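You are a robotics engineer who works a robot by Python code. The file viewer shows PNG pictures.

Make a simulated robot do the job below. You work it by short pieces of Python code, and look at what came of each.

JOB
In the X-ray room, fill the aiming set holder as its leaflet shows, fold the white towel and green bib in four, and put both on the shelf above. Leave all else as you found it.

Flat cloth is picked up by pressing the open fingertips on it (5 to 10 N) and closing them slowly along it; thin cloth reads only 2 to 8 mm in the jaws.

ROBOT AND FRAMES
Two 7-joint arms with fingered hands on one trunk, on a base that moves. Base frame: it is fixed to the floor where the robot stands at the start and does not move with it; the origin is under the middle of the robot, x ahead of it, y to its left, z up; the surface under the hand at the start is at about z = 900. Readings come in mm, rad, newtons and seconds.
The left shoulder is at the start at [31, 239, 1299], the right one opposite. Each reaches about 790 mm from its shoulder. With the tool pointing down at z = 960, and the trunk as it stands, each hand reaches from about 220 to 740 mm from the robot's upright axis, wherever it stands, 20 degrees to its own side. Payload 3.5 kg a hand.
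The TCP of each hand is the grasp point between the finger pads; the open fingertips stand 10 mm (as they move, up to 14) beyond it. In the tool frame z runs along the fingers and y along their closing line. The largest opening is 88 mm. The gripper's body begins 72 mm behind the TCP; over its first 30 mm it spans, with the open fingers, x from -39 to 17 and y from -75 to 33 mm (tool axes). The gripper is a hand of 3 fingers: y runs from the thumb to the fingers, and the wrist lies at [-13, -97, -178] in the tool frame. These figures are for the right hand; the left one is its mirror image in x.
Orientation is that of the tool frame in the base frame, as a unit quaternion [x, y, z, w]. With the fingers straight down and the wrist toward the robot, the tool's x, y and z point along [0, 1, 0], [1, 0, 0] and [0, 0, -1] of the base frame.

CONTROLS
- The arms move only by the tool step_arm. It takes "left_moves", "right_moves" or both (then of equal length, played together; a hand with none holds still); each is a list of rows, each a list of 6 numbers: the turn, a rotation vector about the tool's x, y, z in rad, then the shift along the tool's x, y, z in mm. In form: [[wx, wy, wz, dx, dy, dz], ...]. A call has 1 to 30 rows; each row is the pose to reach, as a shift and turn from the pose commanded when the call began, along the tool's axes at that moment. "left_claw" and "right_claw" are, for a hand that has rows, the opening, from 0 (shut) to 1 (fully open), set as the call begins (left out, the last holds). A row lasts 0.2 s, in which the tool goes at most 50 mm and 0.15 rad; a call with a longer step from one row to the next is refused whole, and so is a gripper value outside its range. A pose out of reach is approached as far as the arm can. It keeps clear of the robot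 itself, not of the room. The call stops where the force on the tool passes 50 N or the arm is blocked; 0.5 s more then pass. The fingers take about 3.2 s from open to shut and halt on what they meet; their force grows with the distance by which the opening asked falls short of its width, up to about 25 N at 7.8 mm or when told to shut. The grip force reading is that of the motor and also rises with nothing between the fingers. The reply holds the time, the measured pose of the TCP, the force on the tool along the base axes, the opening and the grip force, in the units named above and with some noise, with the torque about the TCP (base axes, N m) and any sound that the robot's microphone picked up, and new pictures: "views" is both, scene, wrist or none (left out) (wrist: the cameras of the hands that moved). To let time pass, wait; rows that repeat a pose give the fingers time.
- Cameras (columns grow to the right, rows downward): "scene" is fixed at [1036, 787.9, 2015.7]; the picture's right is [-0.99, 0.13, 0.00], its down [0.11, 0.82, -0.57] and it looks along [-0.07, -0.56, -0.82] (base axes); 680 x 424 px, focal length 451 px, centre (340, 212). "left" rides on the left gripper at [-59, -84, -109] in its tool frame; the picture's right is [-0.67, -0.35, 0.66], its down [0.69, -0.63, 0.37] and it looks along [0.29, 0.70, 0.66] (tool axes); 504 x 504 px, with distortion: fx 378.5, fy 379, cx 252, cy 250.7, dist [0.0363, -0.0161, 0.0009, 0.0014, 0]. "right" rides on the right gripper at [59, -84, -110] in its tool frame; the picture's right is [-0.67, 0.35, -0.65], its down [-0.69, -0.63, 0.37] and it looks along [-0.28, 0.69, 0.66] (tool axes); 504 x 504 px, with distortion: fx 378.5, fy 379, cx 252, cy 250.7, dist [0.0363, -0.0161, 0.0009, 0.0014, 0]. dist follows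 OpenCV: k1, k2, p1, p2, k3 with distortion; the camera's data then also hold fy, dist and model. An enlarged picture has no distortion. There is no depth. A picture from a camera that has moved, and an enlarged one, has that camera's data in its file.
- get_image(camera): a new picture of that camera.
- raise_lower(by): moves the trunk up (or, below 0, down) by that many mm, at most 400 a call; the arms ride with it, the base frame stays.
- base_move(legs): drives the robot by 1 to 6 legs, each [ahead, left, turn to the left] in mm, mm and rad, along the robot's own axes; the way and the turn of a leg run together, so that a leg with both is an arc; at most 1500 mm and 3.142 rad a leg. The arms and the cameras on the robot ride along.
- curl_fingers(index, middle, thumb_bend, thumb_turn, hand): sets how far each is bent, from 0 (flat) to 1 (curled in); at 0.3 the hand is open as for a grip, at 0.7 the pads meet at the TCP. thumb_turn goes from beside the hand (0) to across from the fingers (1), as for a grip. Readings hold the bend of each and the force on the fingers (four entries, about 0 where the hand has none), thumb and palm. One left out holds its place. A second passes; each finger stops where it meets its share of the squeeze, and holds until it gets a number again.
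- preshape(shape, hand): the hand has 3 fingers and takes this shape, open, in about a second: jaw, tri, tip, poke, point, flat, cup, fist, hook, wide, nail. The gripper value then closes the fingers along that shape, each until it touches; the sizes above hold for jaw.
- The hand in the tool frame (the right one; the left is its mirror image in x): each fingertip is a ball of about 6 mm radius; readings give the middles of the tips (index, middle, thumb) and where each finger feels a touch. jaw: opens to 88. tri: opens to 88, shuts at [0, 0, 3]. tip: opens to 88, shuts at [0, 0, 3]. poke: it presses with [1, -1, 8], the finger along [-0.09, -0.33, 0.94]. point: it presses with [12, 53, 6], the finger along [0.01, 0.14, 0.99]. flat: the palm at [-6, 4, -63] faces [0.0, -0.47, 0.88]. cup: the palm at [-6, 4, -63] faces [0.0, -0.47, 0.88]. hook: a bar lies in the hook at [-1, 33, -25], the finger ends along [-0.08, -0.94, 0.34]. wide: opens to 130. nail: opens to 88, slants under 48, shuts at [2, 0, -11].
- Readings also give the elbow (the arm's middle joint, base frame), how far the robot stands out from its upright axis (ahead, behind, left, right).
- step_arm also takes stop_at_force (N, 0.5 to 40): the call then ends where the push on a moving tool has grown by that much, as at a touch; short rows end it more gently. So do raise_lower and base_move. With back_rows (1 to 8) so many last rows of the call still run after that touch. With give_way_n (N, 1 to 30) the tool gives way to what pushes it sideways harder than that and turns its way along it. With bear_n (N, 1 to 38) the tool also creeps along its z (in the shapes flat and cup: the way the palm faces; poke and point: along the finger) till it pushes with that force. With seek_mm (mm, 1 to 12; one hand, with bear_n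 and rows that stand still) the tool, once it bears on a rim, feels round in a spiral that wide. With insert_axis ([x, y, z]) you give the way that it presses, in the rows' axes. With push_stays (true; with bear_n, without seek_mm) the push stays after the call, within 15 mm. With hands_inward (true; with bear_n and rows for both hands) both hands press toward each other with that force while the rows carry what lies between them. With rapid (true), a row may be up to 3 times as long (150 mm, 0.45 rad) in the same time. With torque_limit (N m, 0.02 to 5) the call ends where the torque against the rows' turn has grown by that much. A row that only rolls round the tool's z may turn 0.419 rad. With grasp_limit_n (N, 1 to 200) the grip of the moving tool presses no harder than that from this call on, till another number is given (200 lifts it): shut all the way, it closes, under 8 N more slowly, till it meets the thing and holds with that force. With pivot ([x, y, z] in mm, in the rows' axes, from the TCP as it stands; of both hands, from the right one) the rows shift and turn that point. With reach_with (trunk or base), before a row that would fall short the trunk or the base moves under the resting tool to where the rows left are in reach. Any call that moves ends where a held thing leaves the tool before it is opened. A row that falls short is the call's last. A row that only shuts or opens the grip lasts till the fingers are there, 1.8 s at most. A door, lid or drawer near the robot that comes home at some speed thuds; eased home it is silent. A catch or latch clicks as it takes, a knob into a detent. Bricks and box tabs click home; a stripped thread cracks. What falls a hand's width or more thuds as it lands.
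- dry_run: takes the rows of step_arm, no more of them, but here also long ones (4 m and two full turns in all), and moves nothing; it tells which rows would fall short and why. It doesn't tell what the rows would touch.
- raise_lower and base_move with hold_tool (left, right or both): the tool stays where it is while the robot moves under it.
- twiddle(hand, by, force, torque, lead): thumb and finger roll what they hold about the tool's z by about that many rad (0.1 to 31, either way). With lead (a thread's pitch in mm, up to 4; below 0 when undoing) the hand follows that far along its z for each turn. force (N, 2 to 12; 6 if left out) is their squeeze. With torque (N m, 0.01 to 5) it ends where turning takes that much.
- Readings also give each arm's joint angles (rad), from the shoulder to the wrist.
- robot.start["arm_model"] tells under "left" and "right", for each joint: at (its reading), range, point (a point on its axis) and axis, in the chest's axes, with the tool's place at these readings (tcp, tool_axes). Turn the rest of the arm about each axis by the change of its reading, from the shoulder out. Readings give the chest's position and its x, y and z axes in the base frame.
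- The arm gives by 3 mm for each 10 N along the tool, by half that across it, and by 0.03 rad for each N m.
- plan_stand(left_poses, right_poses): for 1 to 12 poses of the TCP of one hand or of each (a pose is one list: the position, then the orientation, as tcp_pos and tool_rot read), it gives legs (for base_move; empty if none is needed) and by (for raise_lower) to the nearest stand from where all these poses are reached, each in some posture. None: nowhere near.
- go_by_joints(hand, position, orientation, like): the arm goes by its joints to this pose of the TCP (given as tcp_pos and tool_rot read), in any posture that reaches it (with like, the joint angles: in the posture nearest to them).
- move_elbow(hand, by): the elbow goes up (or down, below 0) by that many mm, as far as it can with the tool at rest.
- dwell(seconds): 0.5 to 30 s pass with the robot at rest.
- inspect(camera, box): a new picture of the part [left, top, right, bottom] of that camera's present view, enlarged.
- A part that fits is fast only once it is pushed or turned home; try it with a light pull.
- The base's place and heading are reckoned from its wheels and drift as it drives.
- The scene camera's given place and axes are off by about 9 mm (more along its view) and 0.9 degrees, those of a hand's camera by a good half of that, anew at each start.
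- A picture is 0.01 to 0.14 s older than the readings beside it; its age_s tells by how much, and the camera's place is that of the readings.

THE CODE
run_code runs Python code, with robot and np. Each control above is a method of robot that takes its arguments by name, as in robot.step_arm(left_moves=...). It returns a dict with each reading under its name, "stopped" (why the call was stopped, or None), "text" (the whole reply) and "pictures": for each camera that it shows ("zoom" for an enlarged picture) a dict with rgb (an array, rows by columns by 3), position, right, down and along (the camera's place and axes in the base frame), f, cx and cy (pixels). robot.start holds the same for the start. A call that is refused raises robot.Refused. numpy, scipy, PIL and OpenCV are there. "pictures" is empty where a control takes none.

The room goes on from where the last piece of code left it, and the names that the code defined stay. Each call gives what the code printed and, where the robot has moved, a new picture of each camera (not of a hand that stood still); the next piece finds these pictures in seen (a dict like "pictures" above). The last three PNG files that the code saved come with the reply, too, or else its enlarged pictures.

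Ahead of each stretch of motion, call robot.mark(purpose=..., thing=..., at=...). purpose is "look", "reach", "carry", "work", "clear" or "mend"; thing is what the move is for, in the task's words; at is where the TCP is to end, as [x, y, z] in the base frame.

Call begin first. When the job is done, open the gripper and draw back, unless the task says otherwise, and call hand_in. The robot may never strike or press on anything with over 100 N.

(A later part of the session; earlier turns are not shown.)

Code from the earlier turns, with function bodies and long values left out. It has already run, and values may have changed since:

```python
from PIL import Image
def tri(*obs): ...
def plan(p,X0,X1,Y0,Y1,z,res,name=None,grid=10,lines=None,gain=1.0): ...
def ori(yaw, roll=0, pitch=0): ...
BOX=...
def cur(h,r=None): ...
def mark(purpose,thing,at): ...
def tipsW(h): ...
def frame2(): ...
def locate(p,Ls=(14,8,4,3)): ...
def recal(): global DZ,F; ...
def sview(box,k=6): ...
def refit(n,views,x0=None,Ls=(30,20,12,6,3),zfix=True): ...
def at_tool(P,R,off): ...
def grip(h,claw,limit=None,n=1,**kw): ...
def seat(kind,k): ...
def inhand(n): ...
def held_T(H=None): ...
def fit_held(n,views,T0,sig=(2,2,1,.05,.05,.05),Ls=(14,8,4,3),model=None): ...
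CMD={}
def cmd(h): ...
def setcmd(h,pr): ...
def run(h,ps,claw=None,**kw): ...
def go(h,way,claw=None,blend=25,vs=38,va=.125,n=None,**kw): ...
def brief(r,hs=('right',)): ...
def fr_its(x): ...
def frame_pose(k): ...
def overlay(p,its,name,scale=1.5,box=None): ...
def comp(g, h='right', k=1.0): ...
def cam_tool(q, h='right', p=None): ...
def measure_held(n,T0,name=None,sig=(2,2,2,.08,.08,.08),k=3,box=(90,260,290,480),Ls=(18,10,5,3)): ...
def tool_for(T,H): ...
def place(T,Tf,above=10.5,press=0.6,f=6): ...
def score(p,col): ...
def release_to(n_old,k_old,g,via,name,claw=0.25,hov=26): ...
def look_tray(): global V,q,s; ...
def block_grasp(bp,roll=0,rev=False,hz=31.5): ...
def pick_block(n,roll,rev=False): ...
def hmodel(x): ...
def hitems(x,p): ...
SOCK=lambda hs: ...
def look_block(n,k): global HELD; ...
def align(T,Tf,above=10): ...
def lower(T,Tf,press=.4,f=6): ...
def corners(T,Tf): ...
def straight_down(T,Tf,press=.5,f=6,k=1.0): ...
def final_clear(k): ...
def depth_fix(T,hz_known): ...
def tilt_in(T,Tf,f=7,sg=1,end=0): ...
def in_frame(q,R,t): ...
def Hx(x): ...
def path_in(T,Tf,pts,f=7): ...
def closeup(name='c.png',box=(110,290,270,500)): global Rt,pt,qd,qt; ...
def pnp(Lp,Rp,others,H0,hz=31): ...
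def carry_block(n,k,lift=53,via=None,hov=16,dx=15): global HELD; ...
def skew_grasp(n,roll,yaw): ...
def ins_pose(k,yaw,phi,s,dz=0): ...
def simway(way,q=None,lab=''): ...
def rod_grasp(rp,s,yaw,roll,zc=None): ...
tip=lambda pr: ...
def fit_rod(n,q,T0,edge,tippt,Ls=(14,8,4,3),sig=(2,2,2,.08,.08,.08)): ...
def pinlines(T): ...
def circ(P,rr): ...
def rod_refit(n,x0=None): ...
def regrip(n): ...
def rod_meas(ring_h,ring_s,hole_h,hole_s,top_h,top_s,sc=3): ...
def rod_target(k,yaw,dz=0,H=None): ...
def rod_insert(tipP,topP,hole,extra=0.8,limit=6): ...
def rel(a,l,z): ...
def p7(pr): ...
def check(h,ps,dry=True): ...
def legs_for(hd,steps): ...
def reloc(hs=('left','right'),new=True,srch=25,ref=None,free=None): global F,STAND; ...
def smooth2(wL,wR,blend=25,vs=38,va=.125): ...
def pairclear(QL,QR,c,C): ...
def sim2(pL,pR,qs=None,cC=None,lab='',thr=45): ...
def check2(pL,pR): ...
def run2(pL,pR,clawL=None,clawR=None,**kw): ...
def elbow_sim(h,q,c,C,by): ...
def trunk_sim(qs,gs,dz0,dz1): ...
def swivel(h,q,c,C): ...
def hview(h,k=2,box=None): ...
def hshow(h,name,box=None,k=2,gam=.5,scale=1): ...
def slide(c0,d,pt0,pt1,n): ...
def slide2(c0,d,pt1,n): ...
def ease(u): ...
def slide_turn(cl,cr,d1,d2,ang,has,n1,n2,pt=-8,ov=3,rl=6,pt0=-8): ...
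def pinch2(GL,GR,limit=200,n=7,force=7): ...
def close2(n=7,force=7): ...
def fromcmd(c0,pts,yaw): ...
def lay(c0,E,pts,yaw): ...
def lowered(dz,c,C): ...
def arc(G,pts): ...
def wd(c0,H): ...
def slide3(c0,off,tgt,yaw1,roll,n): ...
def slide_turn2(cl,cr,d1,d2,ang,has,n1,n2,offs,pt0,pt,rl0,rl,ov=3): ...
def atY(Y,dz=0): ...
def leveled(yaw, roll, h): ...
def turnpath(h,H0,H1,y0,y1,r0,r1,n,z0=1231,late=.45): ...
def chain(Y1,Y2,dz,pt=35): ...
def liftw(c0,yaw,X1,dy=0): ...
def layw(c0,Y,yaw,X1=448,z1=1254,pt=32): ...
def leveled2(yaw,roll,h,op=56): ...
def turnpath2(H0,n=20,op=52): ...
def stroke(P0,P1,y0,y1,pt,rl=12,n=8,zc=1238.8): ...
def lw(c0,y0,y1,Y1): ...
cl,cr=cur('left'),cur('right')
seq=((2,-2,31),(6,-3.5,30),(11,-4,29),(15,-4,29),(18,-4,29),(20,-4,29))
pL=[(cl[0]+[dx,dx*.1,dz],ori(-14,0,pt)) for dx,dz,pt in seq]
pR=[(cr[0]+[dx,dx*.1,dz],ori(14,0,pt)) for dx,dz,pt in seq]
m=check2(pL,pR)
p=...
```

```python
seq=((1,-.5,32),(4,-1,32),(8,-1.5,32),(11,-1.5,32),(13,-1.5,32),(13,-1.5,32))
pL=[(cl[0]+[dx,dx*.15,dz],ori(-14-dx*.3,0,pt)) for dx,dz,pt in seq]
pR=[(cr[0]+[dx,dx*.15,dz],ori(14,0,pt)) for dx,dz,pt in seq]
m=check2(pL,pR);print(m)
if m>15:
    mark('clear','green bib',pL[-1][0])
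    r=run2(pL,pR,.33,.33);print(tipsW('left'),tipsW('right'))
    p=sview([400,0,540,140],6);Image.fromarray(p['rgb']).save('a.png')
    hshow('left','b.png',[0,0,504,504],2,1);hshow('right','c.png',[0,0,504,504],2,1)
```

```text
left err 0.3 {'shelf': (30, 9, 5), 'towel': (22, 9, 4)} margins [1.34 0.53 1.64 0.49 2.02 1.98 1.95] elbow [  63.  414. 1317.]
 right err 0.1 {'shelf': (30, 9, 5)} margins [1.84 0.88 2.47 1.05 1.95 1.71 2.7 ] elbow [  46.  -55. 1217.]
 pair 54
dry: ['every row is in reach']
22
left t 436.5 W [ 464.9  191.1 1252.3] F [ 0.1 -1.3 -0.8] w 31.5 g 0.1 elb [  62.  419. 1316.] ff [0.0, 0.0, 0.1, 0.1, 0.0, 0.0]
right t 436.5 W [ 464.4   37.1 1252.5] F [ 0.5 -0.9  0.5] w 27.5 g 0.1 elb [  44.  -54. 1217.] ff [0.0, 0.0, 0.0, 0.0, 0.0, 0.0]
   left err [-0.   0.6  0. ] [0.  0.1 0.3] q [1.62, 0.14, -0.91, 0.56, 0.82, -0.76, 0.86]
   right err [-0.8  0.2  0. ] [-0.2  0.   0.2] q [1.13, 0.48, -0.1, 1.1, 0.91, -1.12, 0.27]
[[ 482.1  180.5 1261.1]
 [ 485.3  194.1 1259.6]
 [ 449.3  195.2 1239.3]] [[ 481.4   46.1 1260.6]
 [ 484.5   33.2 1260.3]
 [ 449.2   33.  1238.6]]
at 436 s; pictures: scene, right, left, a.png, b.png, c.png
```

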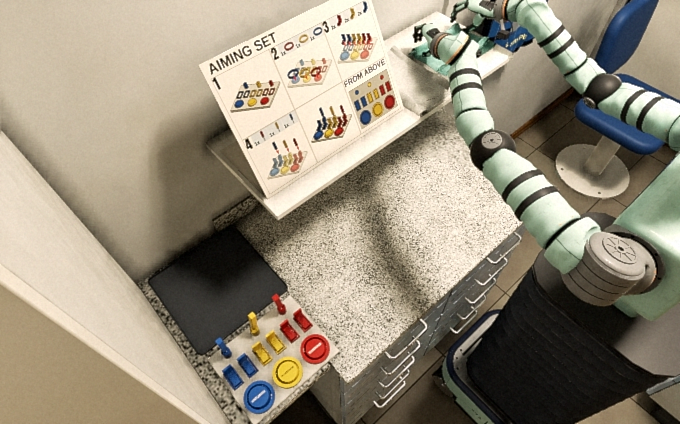

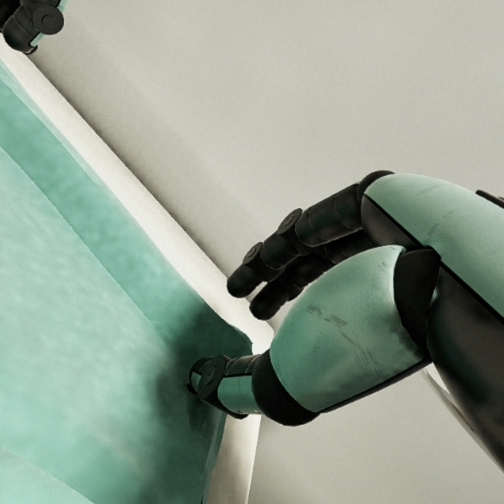

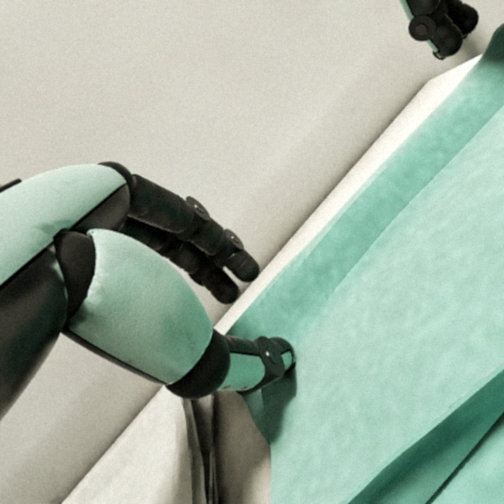

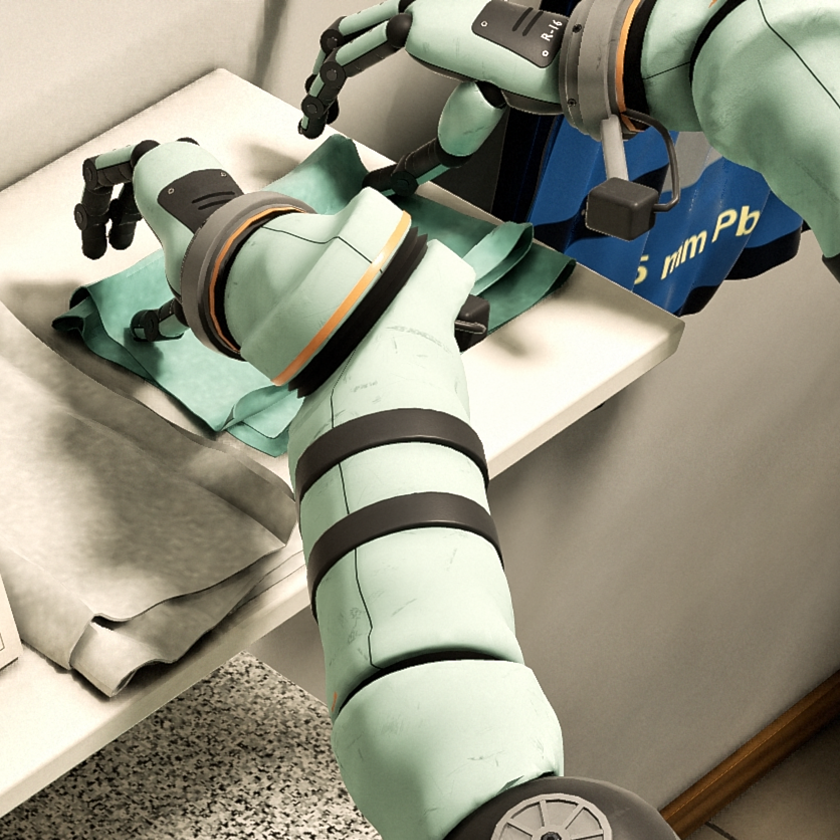

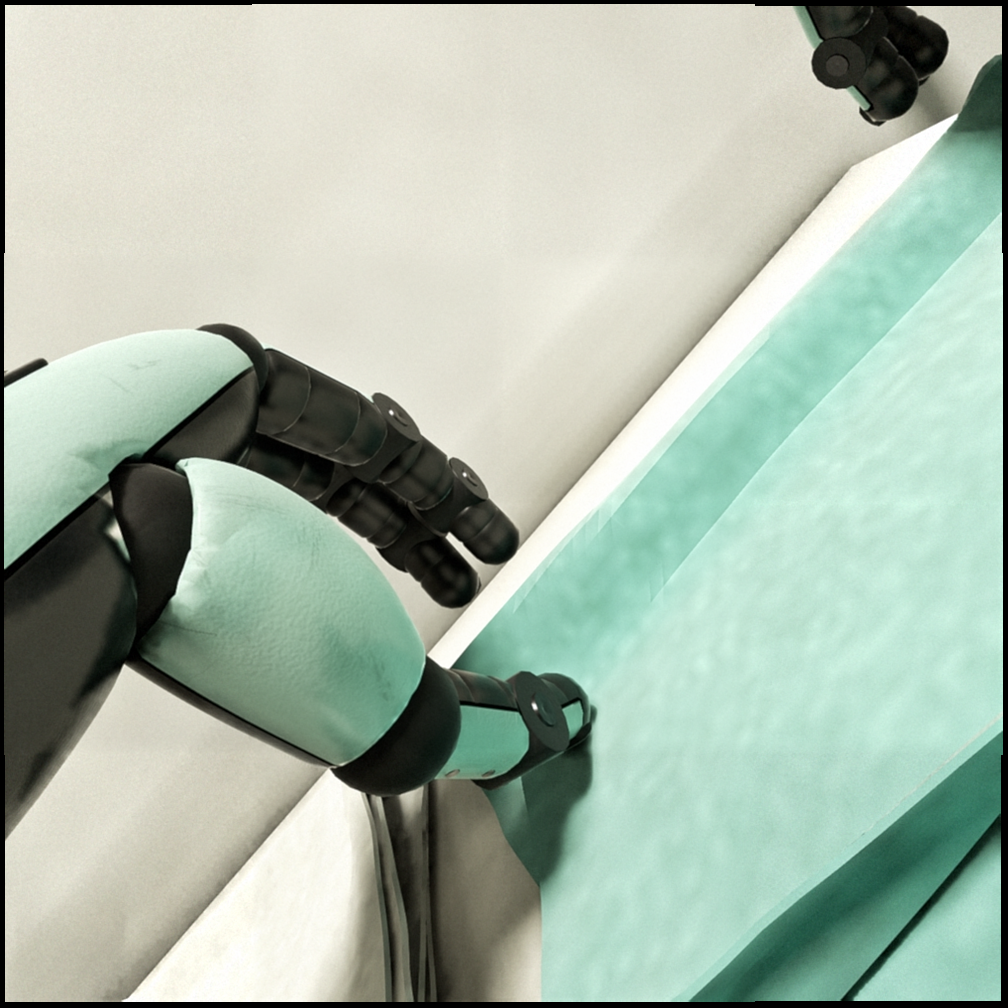

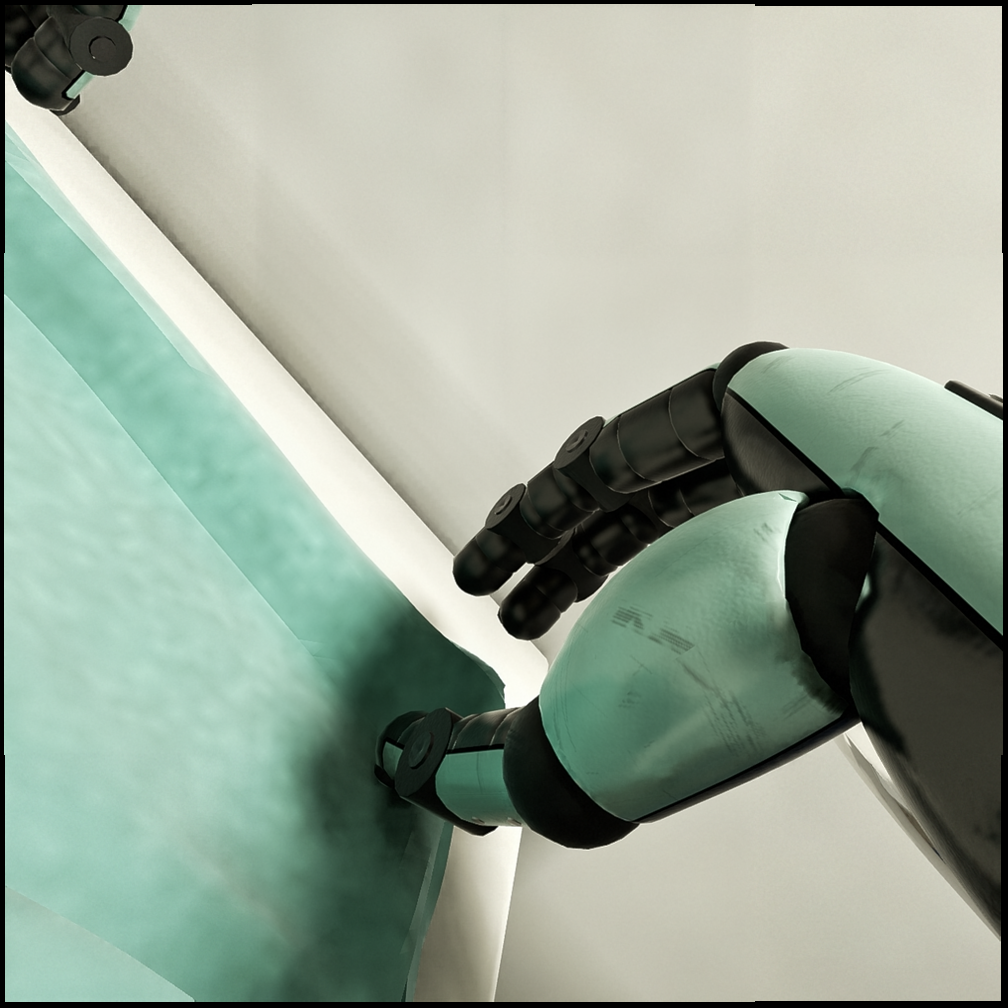

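```python
cl,cr=cmd('left'),cmd('right')
wL=[cl,(cl[0]+[-10,2,42],ori(-17,0,32)),(np.array([330,230,1318.]),ori(-14,0,30)),(np.array([235,275,1318.]),ori(-12,0,26))]
wR=[cr,(cr[0]+[-10,0,42],ori(14,0,32)),(np.array([330,35,1318.]),ori(12,0,30)),(np.array([235,35,1318.]),ori(10,0,26))]
pL,pR=smooth2(wL,wR,25,28,.1)
m=check2(pL,pR);print(len(pL),m)
if m>15:
    mark('clear','green bib',pL[-1][0])
    r=run2(pL,pR)
    p=sview([380,0,530,130],6);Image.fromarray(p['rgb']).save('a.png')
    pl=hview('left',3);pr=hview('right',3)
    Image.fromarray(pl['rgb']).save('b.png');Image.fromarray(pr['rgb']).save('c.png')
```

```text
left err 0.4 {'shelf': (38, 9, 0), 'towel': (28, 9, 0)} margins [1.32 0.54 1.66 0.51 1.57 0.81 1.24] elbow [  63.  575. 1300.]
 right err 0.3 {'shelf': (38, 9, 0)} margins [1.8  0.89 2.47 0.45 1.43 0.69 1.79] elbow [  -0. -129. 1187.]
 pair 64
dry: ['every row is in reach']
12 28
left t 439.5 W [ 235.3  276.2 1318. ] F [ 0.  -0.1 -0.3] w 28.2 g 0.0 elb [  60.  583. 1313.] ff [0.1, 0.0, 0.0, 0.1, 0.0, 0.1]
right t 439.5 W [ 235.    35.5 1317. ] F [ 1.3 -1.8  0. ] w 28.1 g 0.0 elb [  -1. -125. 1185.] ff [0.0, 0.0, 0.1, 0.0, 0.0, 0.1]
   left err [ 0.3  1.2 -0. ] [-0.2 -0.1 -0. ] q [1.45, 0.65, -0.78, 1.97, 1.31, -2.01, 1.79]
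   right err [ 0.   0.5 -1. ] [-0.  -0.1 -0.1] q [0.91, 0.67, 0.02, 2.12, 1.44, -2.2, 1.22]
at 440 s; pictures: scene, right, left, a.png, b.png, c.png
```

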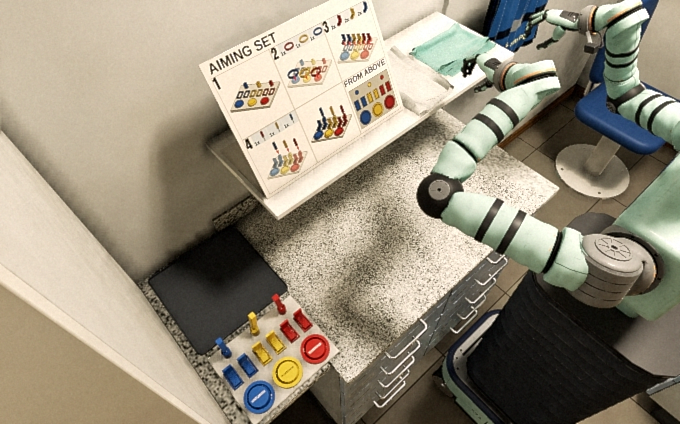

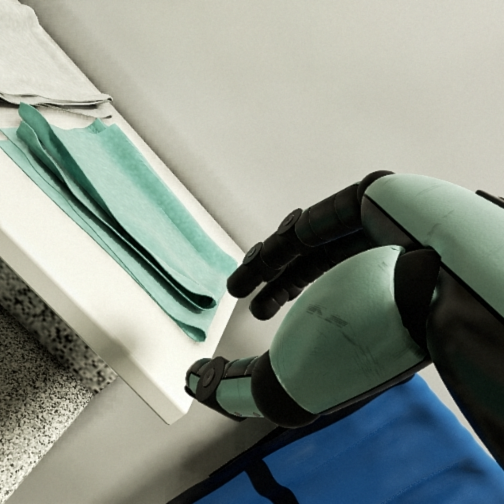

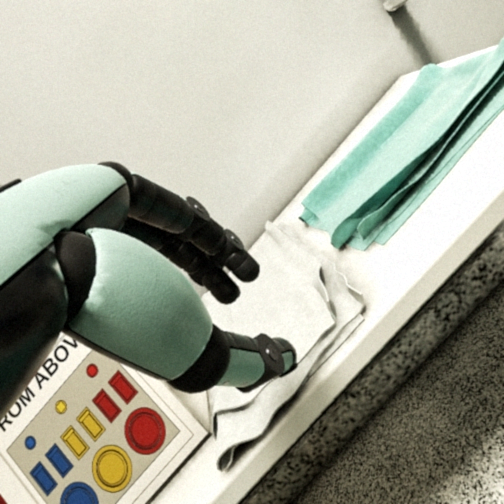

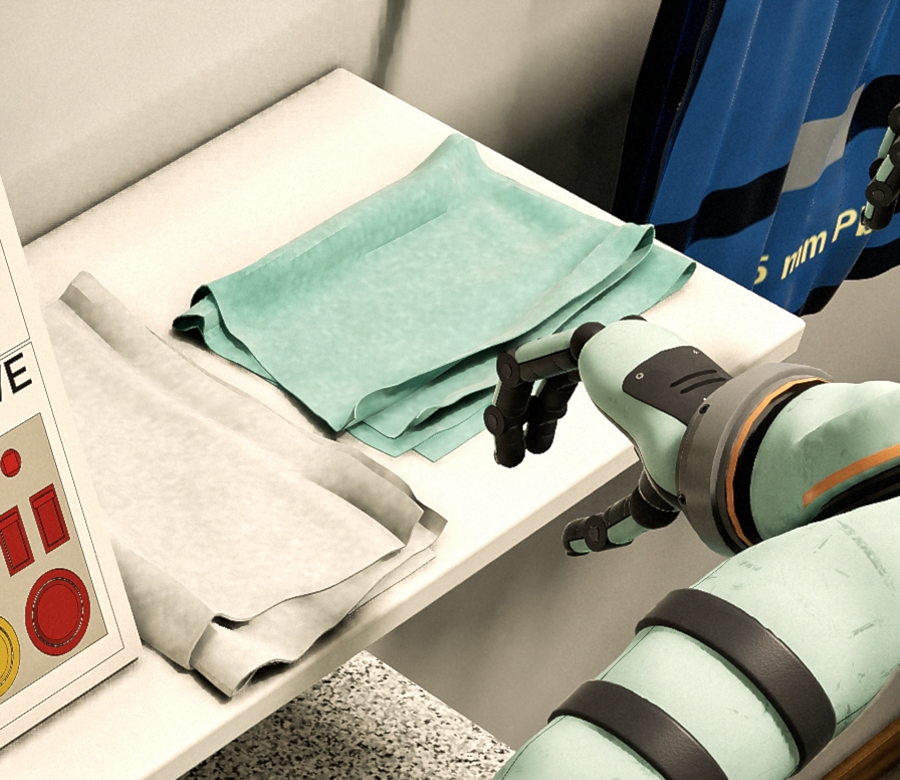

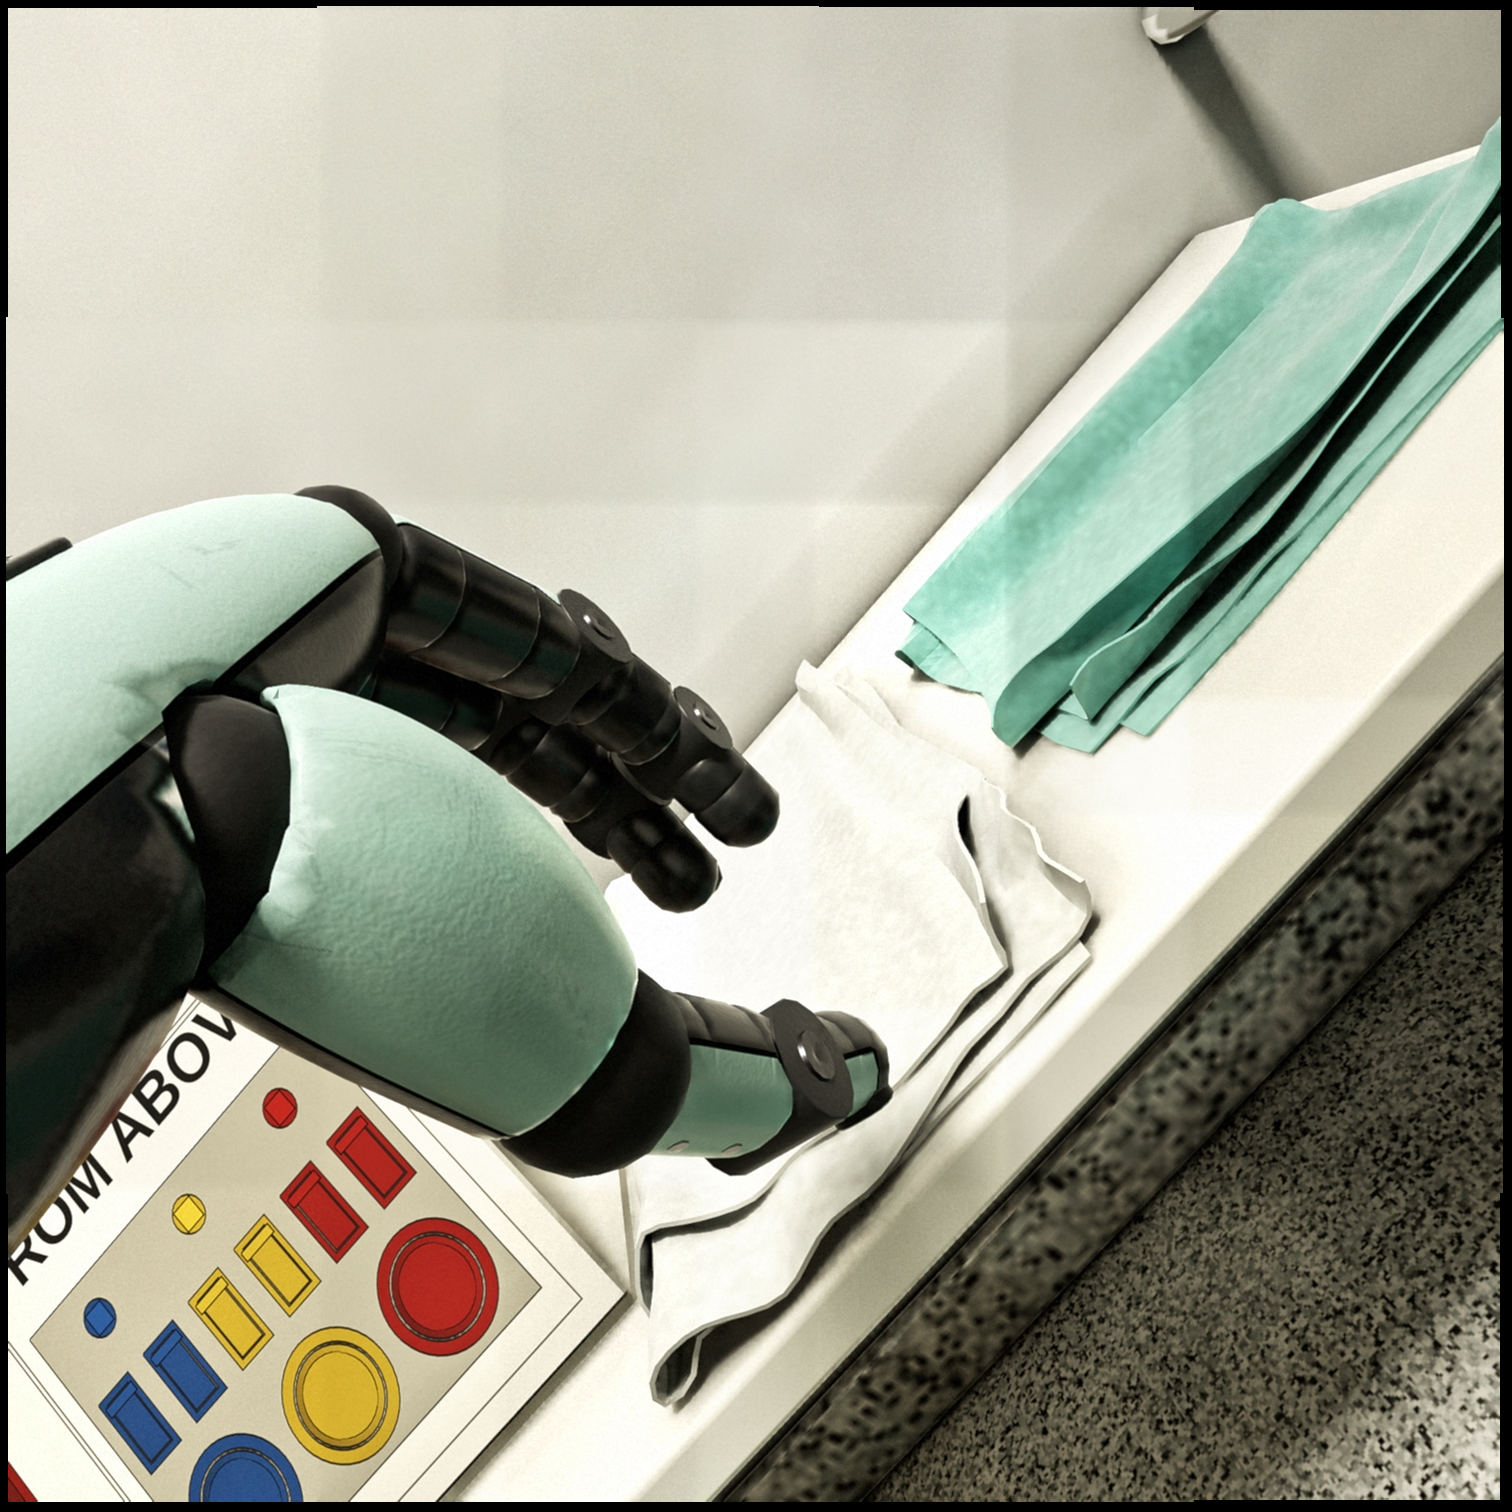

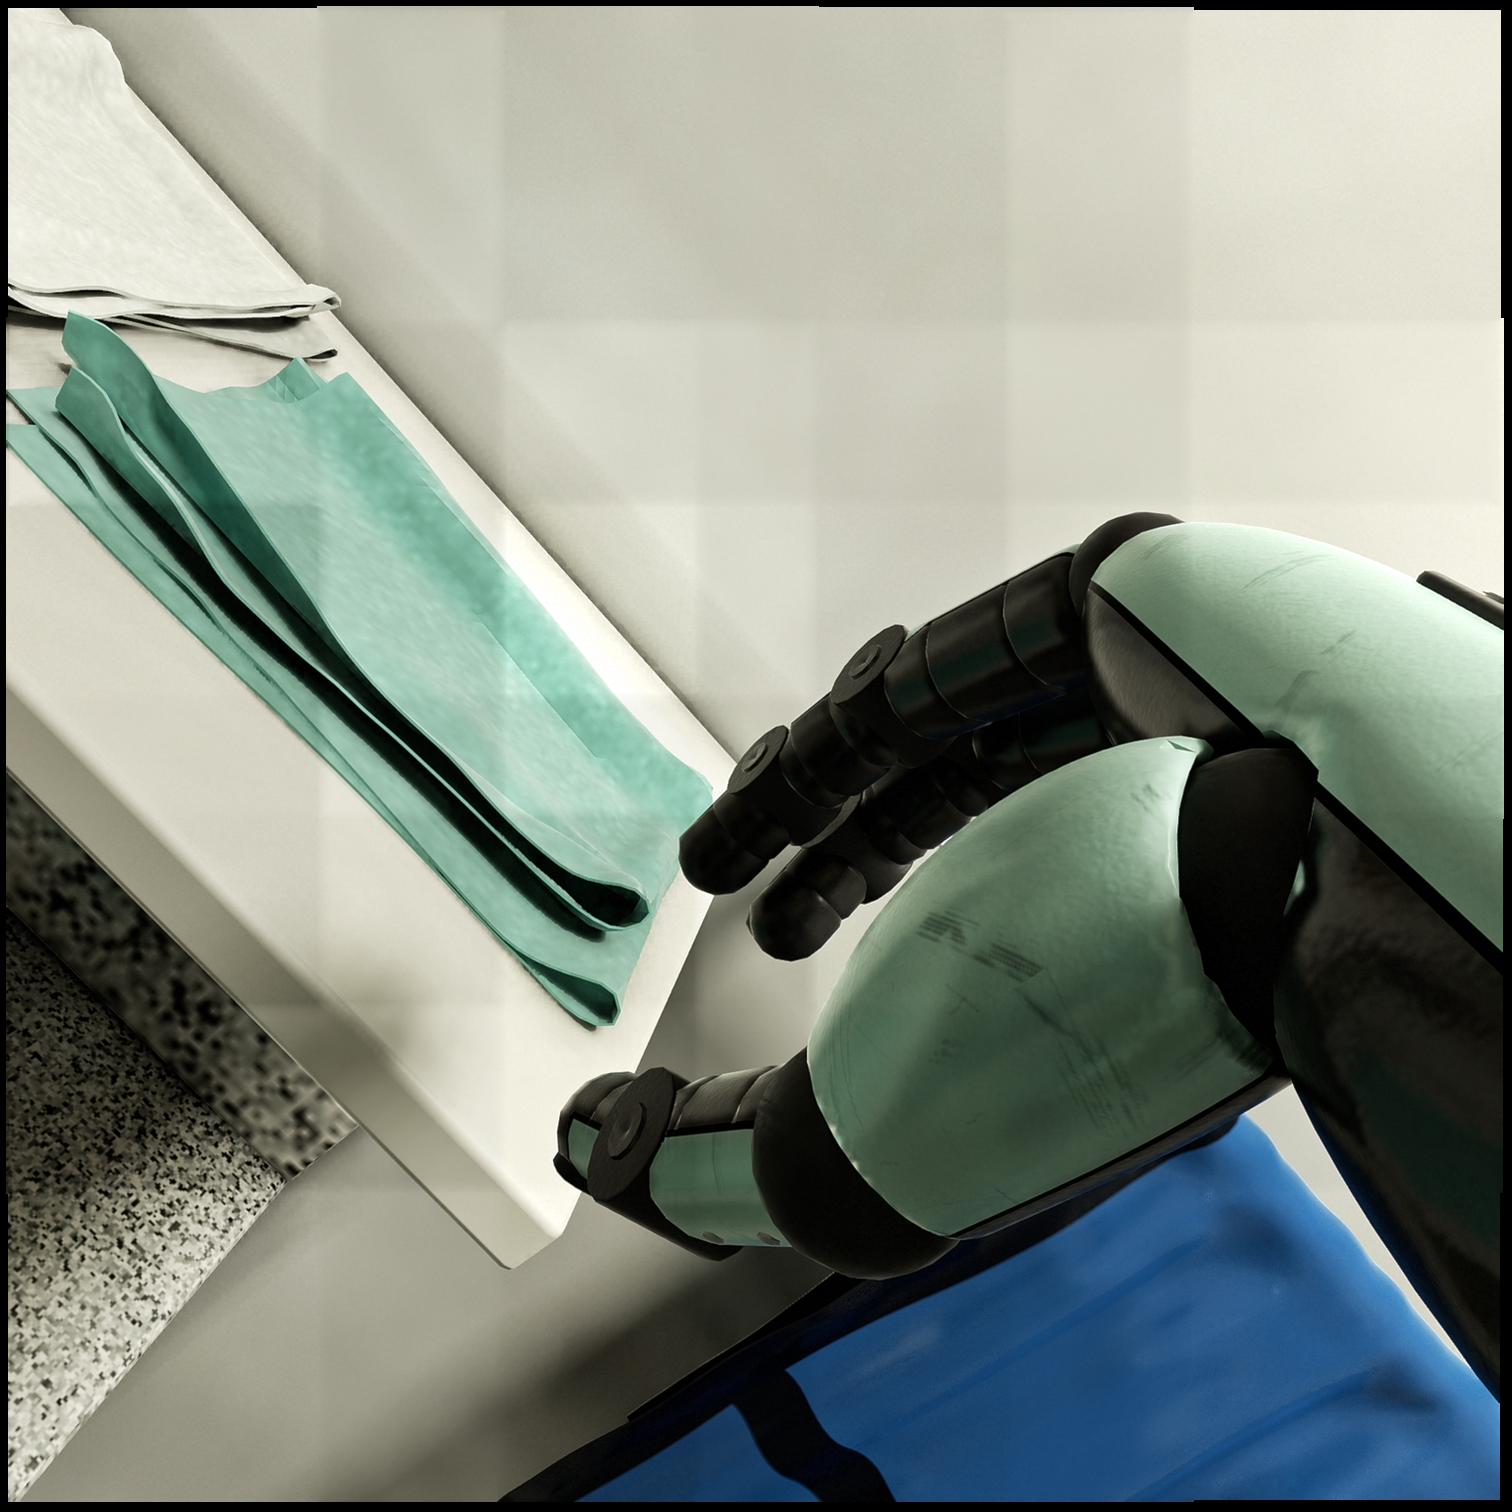

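```python
plan(p,270,600,-20,420,1233,0.4,'a.png',grid=20)
ph=sview([190,280,350,424],6);Image.fromarray(ph['rgb']).save('b.png')
pb=sview([395,10,505,90],6);im=Image.fromarray(pb['rgb']);im=im.resize((im.width*2,im.height*2),Image.LANCZOS);im.save('c.png')
```

```text
at 440 s; pictures: a.png, b.png, c.png
```

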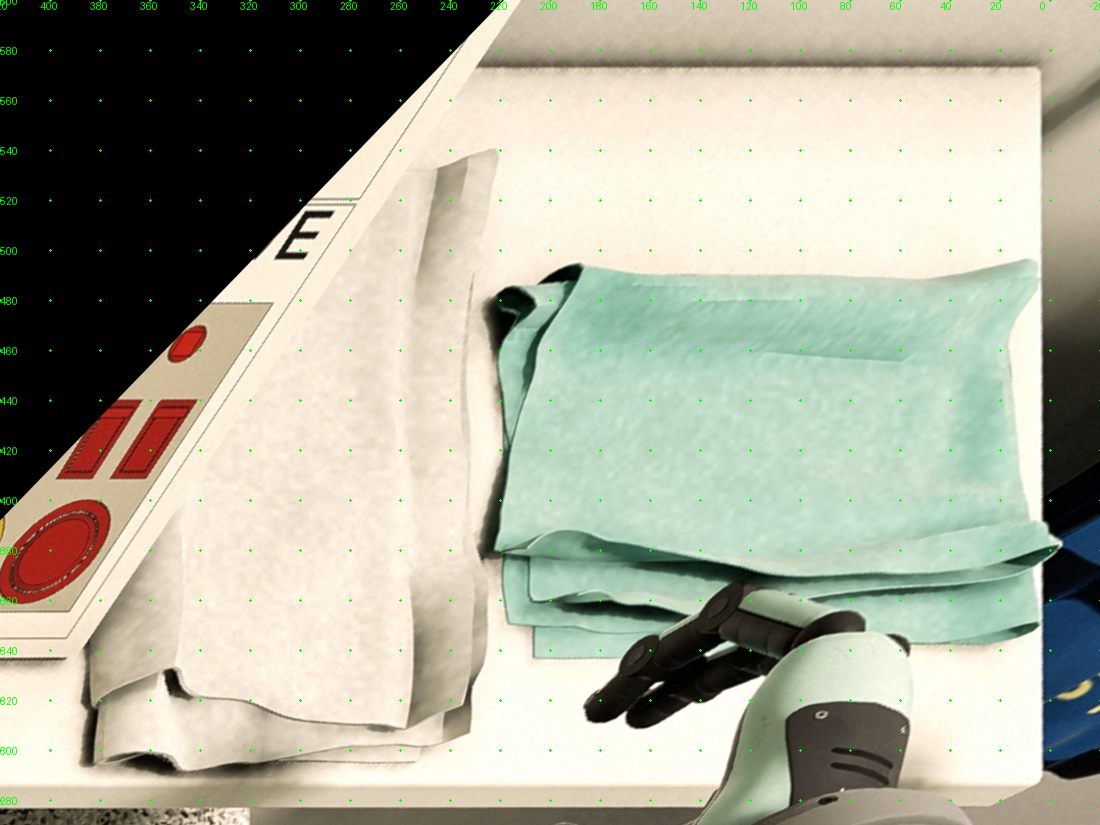

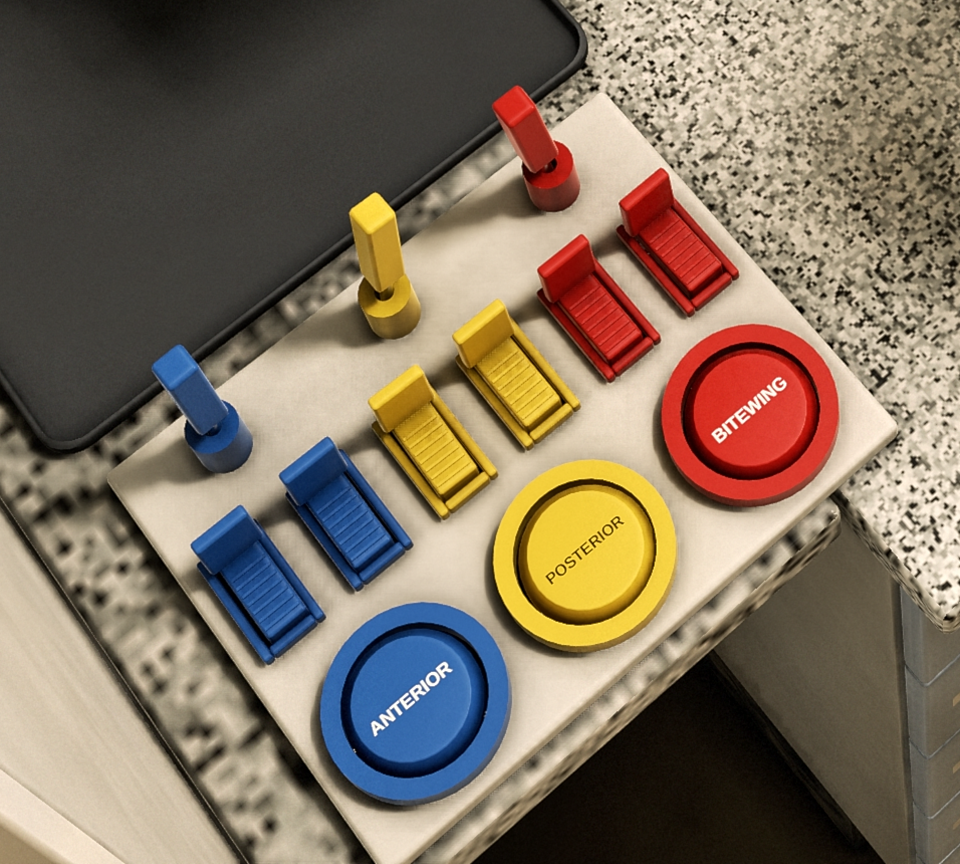

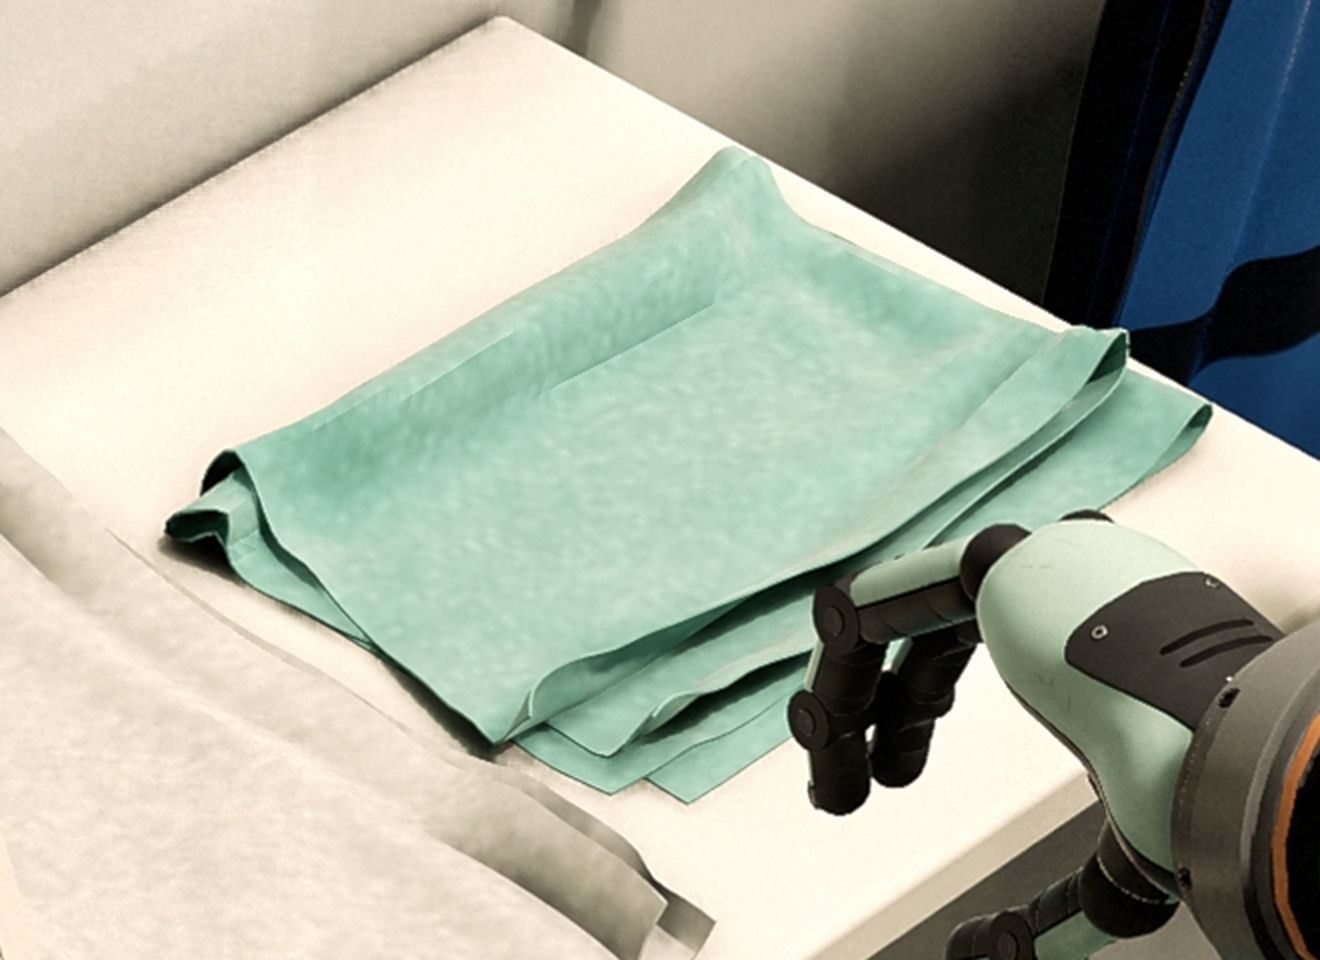

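```python
T=lambda *o:tri(*o)
for n,o in (('bib top',((pb,263.5,357.5),(pl,993,728),(pr,72,312))),
            ('bib 2nd',((pb,324,358),(pl,1072,686),(pr,72,368))),
            ('bib 3rd',((pb,306,396.5),(pl,1092,752),(pr,8,392))),
            ('bib 4th',((pb,344,400.5),(pl,1145,737))),
            ('bib lip right',((pb,563,168),(pr,645,900))),
            ('bib fold corner',((pb,368,74),(pl,1280,202))),
            ('bib fold left',((pb,118,226),(pl,904,609),(pr,346,373))),
            ('towel top',((p,421,514),(pl,982,902))),
            ('towel 2nd',((p,447,519),(pl,1084,880))),
            ('towel 3rd',((p,436,556),(pl,1090,958))),
            ('towel lip far',((p,80,272),(pl,806,661),(pr,335,292)))):
    print(n,T(*o))
```

```text
bib top (array([ 370.8,  225. , 1246.7]), [0.2, 0.5, 0.3])
bib 2nd (array([ 352. ,  206.2, 1247.3]), [0.2, 0.2, 0.2])
bib 3rd (array([ 352. ,  214.1, 1230.9]), [0.2, 0.4, 0.2])
bib 4th (array([ 338.1,  204.7, 1231.5]), [0.5, 0.5])
bib lip right (array([ 363.5,   27.9, 1255.9]), [0.6, 0.6])
bib fold corner (array([ 485.3,   18.7, 1242.7]), [0.2, 0.2])
bib fold left (array([ 475.3,  208. , 1251.5]), [0.1, 0.2, 0.1])
towel top (array([ 304.4,  258.3, 1253.2]), [0.6, 0.6])
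towel 2nd (array([ 302.2,  240.6, 1241. ]), [0.2, 0.2])
towel 3rd (array([ 296.2,  252. , 1231.3]), [0.1, 0.1])
towel lip far (array([ 520.3,  245.2, 1253. ]), [0.7, 1.6, 1.3])
at 440 s; pictures: none, as the robot has not moved
```

```python
def curve3(pa,A,pb_,B):
    B=np.array(B,float);t=np.linspace(0,len(B)-1,400);Bd=np.c_[np.interp(t,range(len(B)),B[:,0]),np.interp(t,range(len(B)),B[:,1])]
    for a in A:
        best=min((tri((pa,*a),(pb_,*b)) for b in Bd),key=lambda x:x[1][0]);print(a,best)
im=Image.fromarray(pr['rgb']).crop((0,270,760,1060));im.resize((1520,1580),Image.LANCZOS).save('a.png')
Bs=np.array([(527,715),(536,688),(565,664),(640,645),(720,610),(800,575),(880,540),(960,482),(1040,425),(1090,372),(1122,338)])/2
curve3(pr,[(72,312),(110,330),(140,362),(170,410),(260,540),(340,650),(450,760),(560,860),(630,892)],pb,Bs)
```

```text
(72, 312) (array([ 370.8,  224.8, 1247. ]), [0.0, 0.0])
(110, 330) (array([ 373.8,  217.2, 1249.7]), [0.0, 0.0])
(140, 362) (array([ 375.3,  207.9, 1249.1]), [0.0, 0.0])
(170, 410) (array([ 369.3,  192.6, 1249.2]), [0.0, 0.0])
(260, 540) (array([ 367.8,  156.3, 1243.9]), [0.0, 0.0])
(340, 650) (array([ 365.1,  123.8, 1241. ]), [0.0, 0.0])
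(450, 760) (array([ 362.6,   85.8, 1243.7]), [0.1, 0.1])
(560, 860) (array([ 363.6,   49.2, 1246.7]), [0.0, 0.0])
(630, 892) (array([ 363.2,   31.7, 1255.1]), [0.0, 0.0])
at 440 s; pictures: a.png
```

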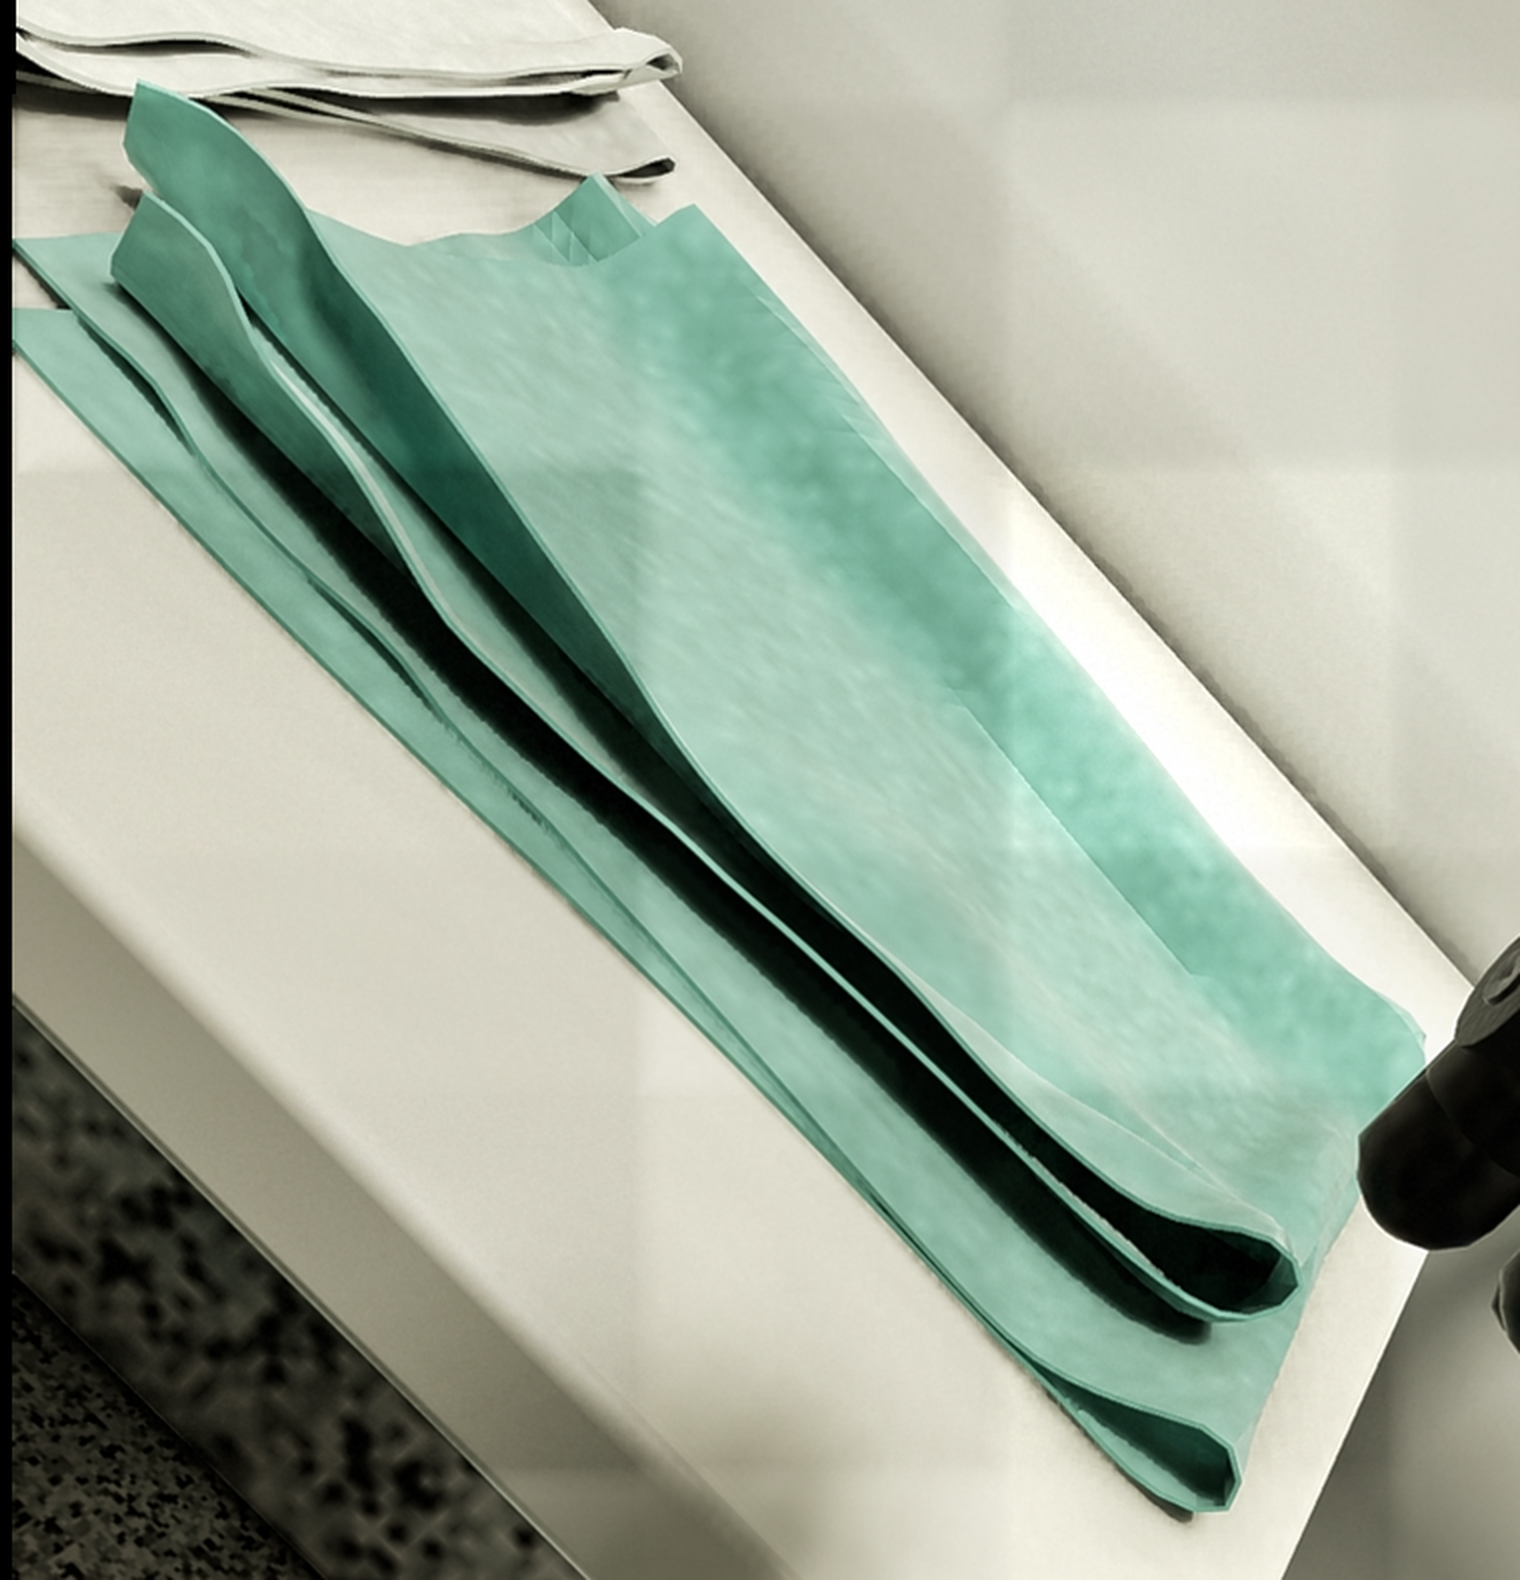

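```python
BOX['bib']=([336,10,1229],[490,226,1250])
oT=np.array([0,-12,2.5])
RL,RR=ori(-20,0,14),ori(10,0,14)
def th(P,R): return at_tool(P,R,oT)
cl,cr=cmd('left'),cmd('right')
wL=[cl,th((385,212,1290),RL),th((400,209,1256),RL),th((399,209,1243),RL)]
wR=[cr,th((385,38,1290),RR),th((400,38,1256),RR),th((399,38,1244),RR)]
aL,aR=smooth2(wL,wR,14,24,.1)
seq=((394,1242),(386,1241.5),(378,1241),(371,1240.3),(366,1239.5),(364,1239))
bL=[th((X,209,z_),RL) for X,z_ in seq];bR=[th((X-1,38,z_+.5),RR) for X,z_ in seq]
print(len(aL),check2(aL+bL,aR+bR))
```

```text
left err 0.4 {'towel': (22, 9, 16), 'bib': (21, 9, 16), 'shelf': (39, 9, 16)} margins [1.31 0.6  1.75 0.63 1.57 0.88 1.25] elbow [  73.  472. 1304.]
 right err 0.3 {'bib': (22, 9, 16), 'shelf': (39, 9, 16)} margins [1.74 0.9  2.44 0.48 1.45 0.68 1.82] elbow [  37.  -69. 1205.]
 pair 59
dry: ['every row is in reach']
11 21
at 440 s; pictures: scene
```

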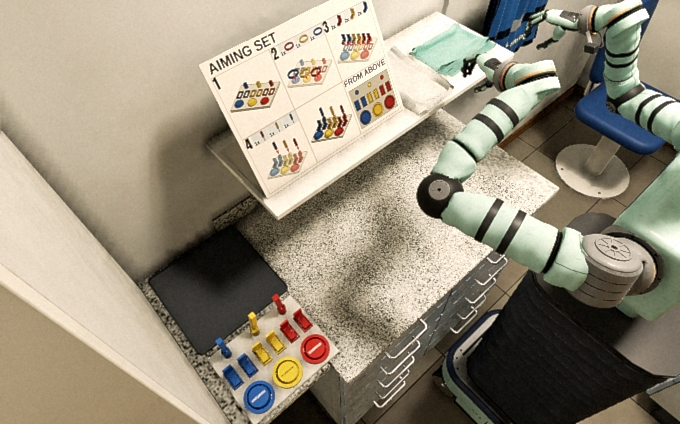

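```python
mark('work','green bib',bL[-1][0])
r=run2(aL,aR,12/88,12/88);print(tipsW('left'),tipsW('right'))
hshow('left','b.png',[130,200,434,504],3,1);hshow('right','c.png',[50,200,354,504],3,1.1)
```

```text
left t 442.1 W [ 408.9  205.6 1248.3] F [ 0.7 -0.6 -1.4] w 11.1 g 0.0 elb [  67.  442. 1323.] ff [0.0, 0.0, 0.0, 0.1, 0.0, 0.0]
right t 442.1 W [ 409.4   40.  1248.8] F [ 0.1 -2.2  0.6] w 12.9 g 0.0 elb [  47.  -56. 1233.] ff [0.1, 0.0, 0.0, 0.2, 0.0, 0.0]
   left err [-0.5  0.4 -0.1] [-0.2  0.1 -0.2] q [1.6, 0.21, -0.79, 0.75, 1.16, -1.26, 0.83]
   right err [-0.5  0.  -0.6] [-0.   0.1  0.1] q [1.17, 0.51, -0.14, 1.21, 1.06, -1.67, 0.63]
[[ 418.3  196.9 1248.4]
 [ 424.1  210.7 1248.4]
 [ 397.2  210.6 1242. ]] [[ 420.5   47.6 1248.6]
 [ 423.    33.9 1248.4]
 [ 397.6   37.6 1243.7]]
at 442 s; pictures: scene, right, left, b.png, c.png
```

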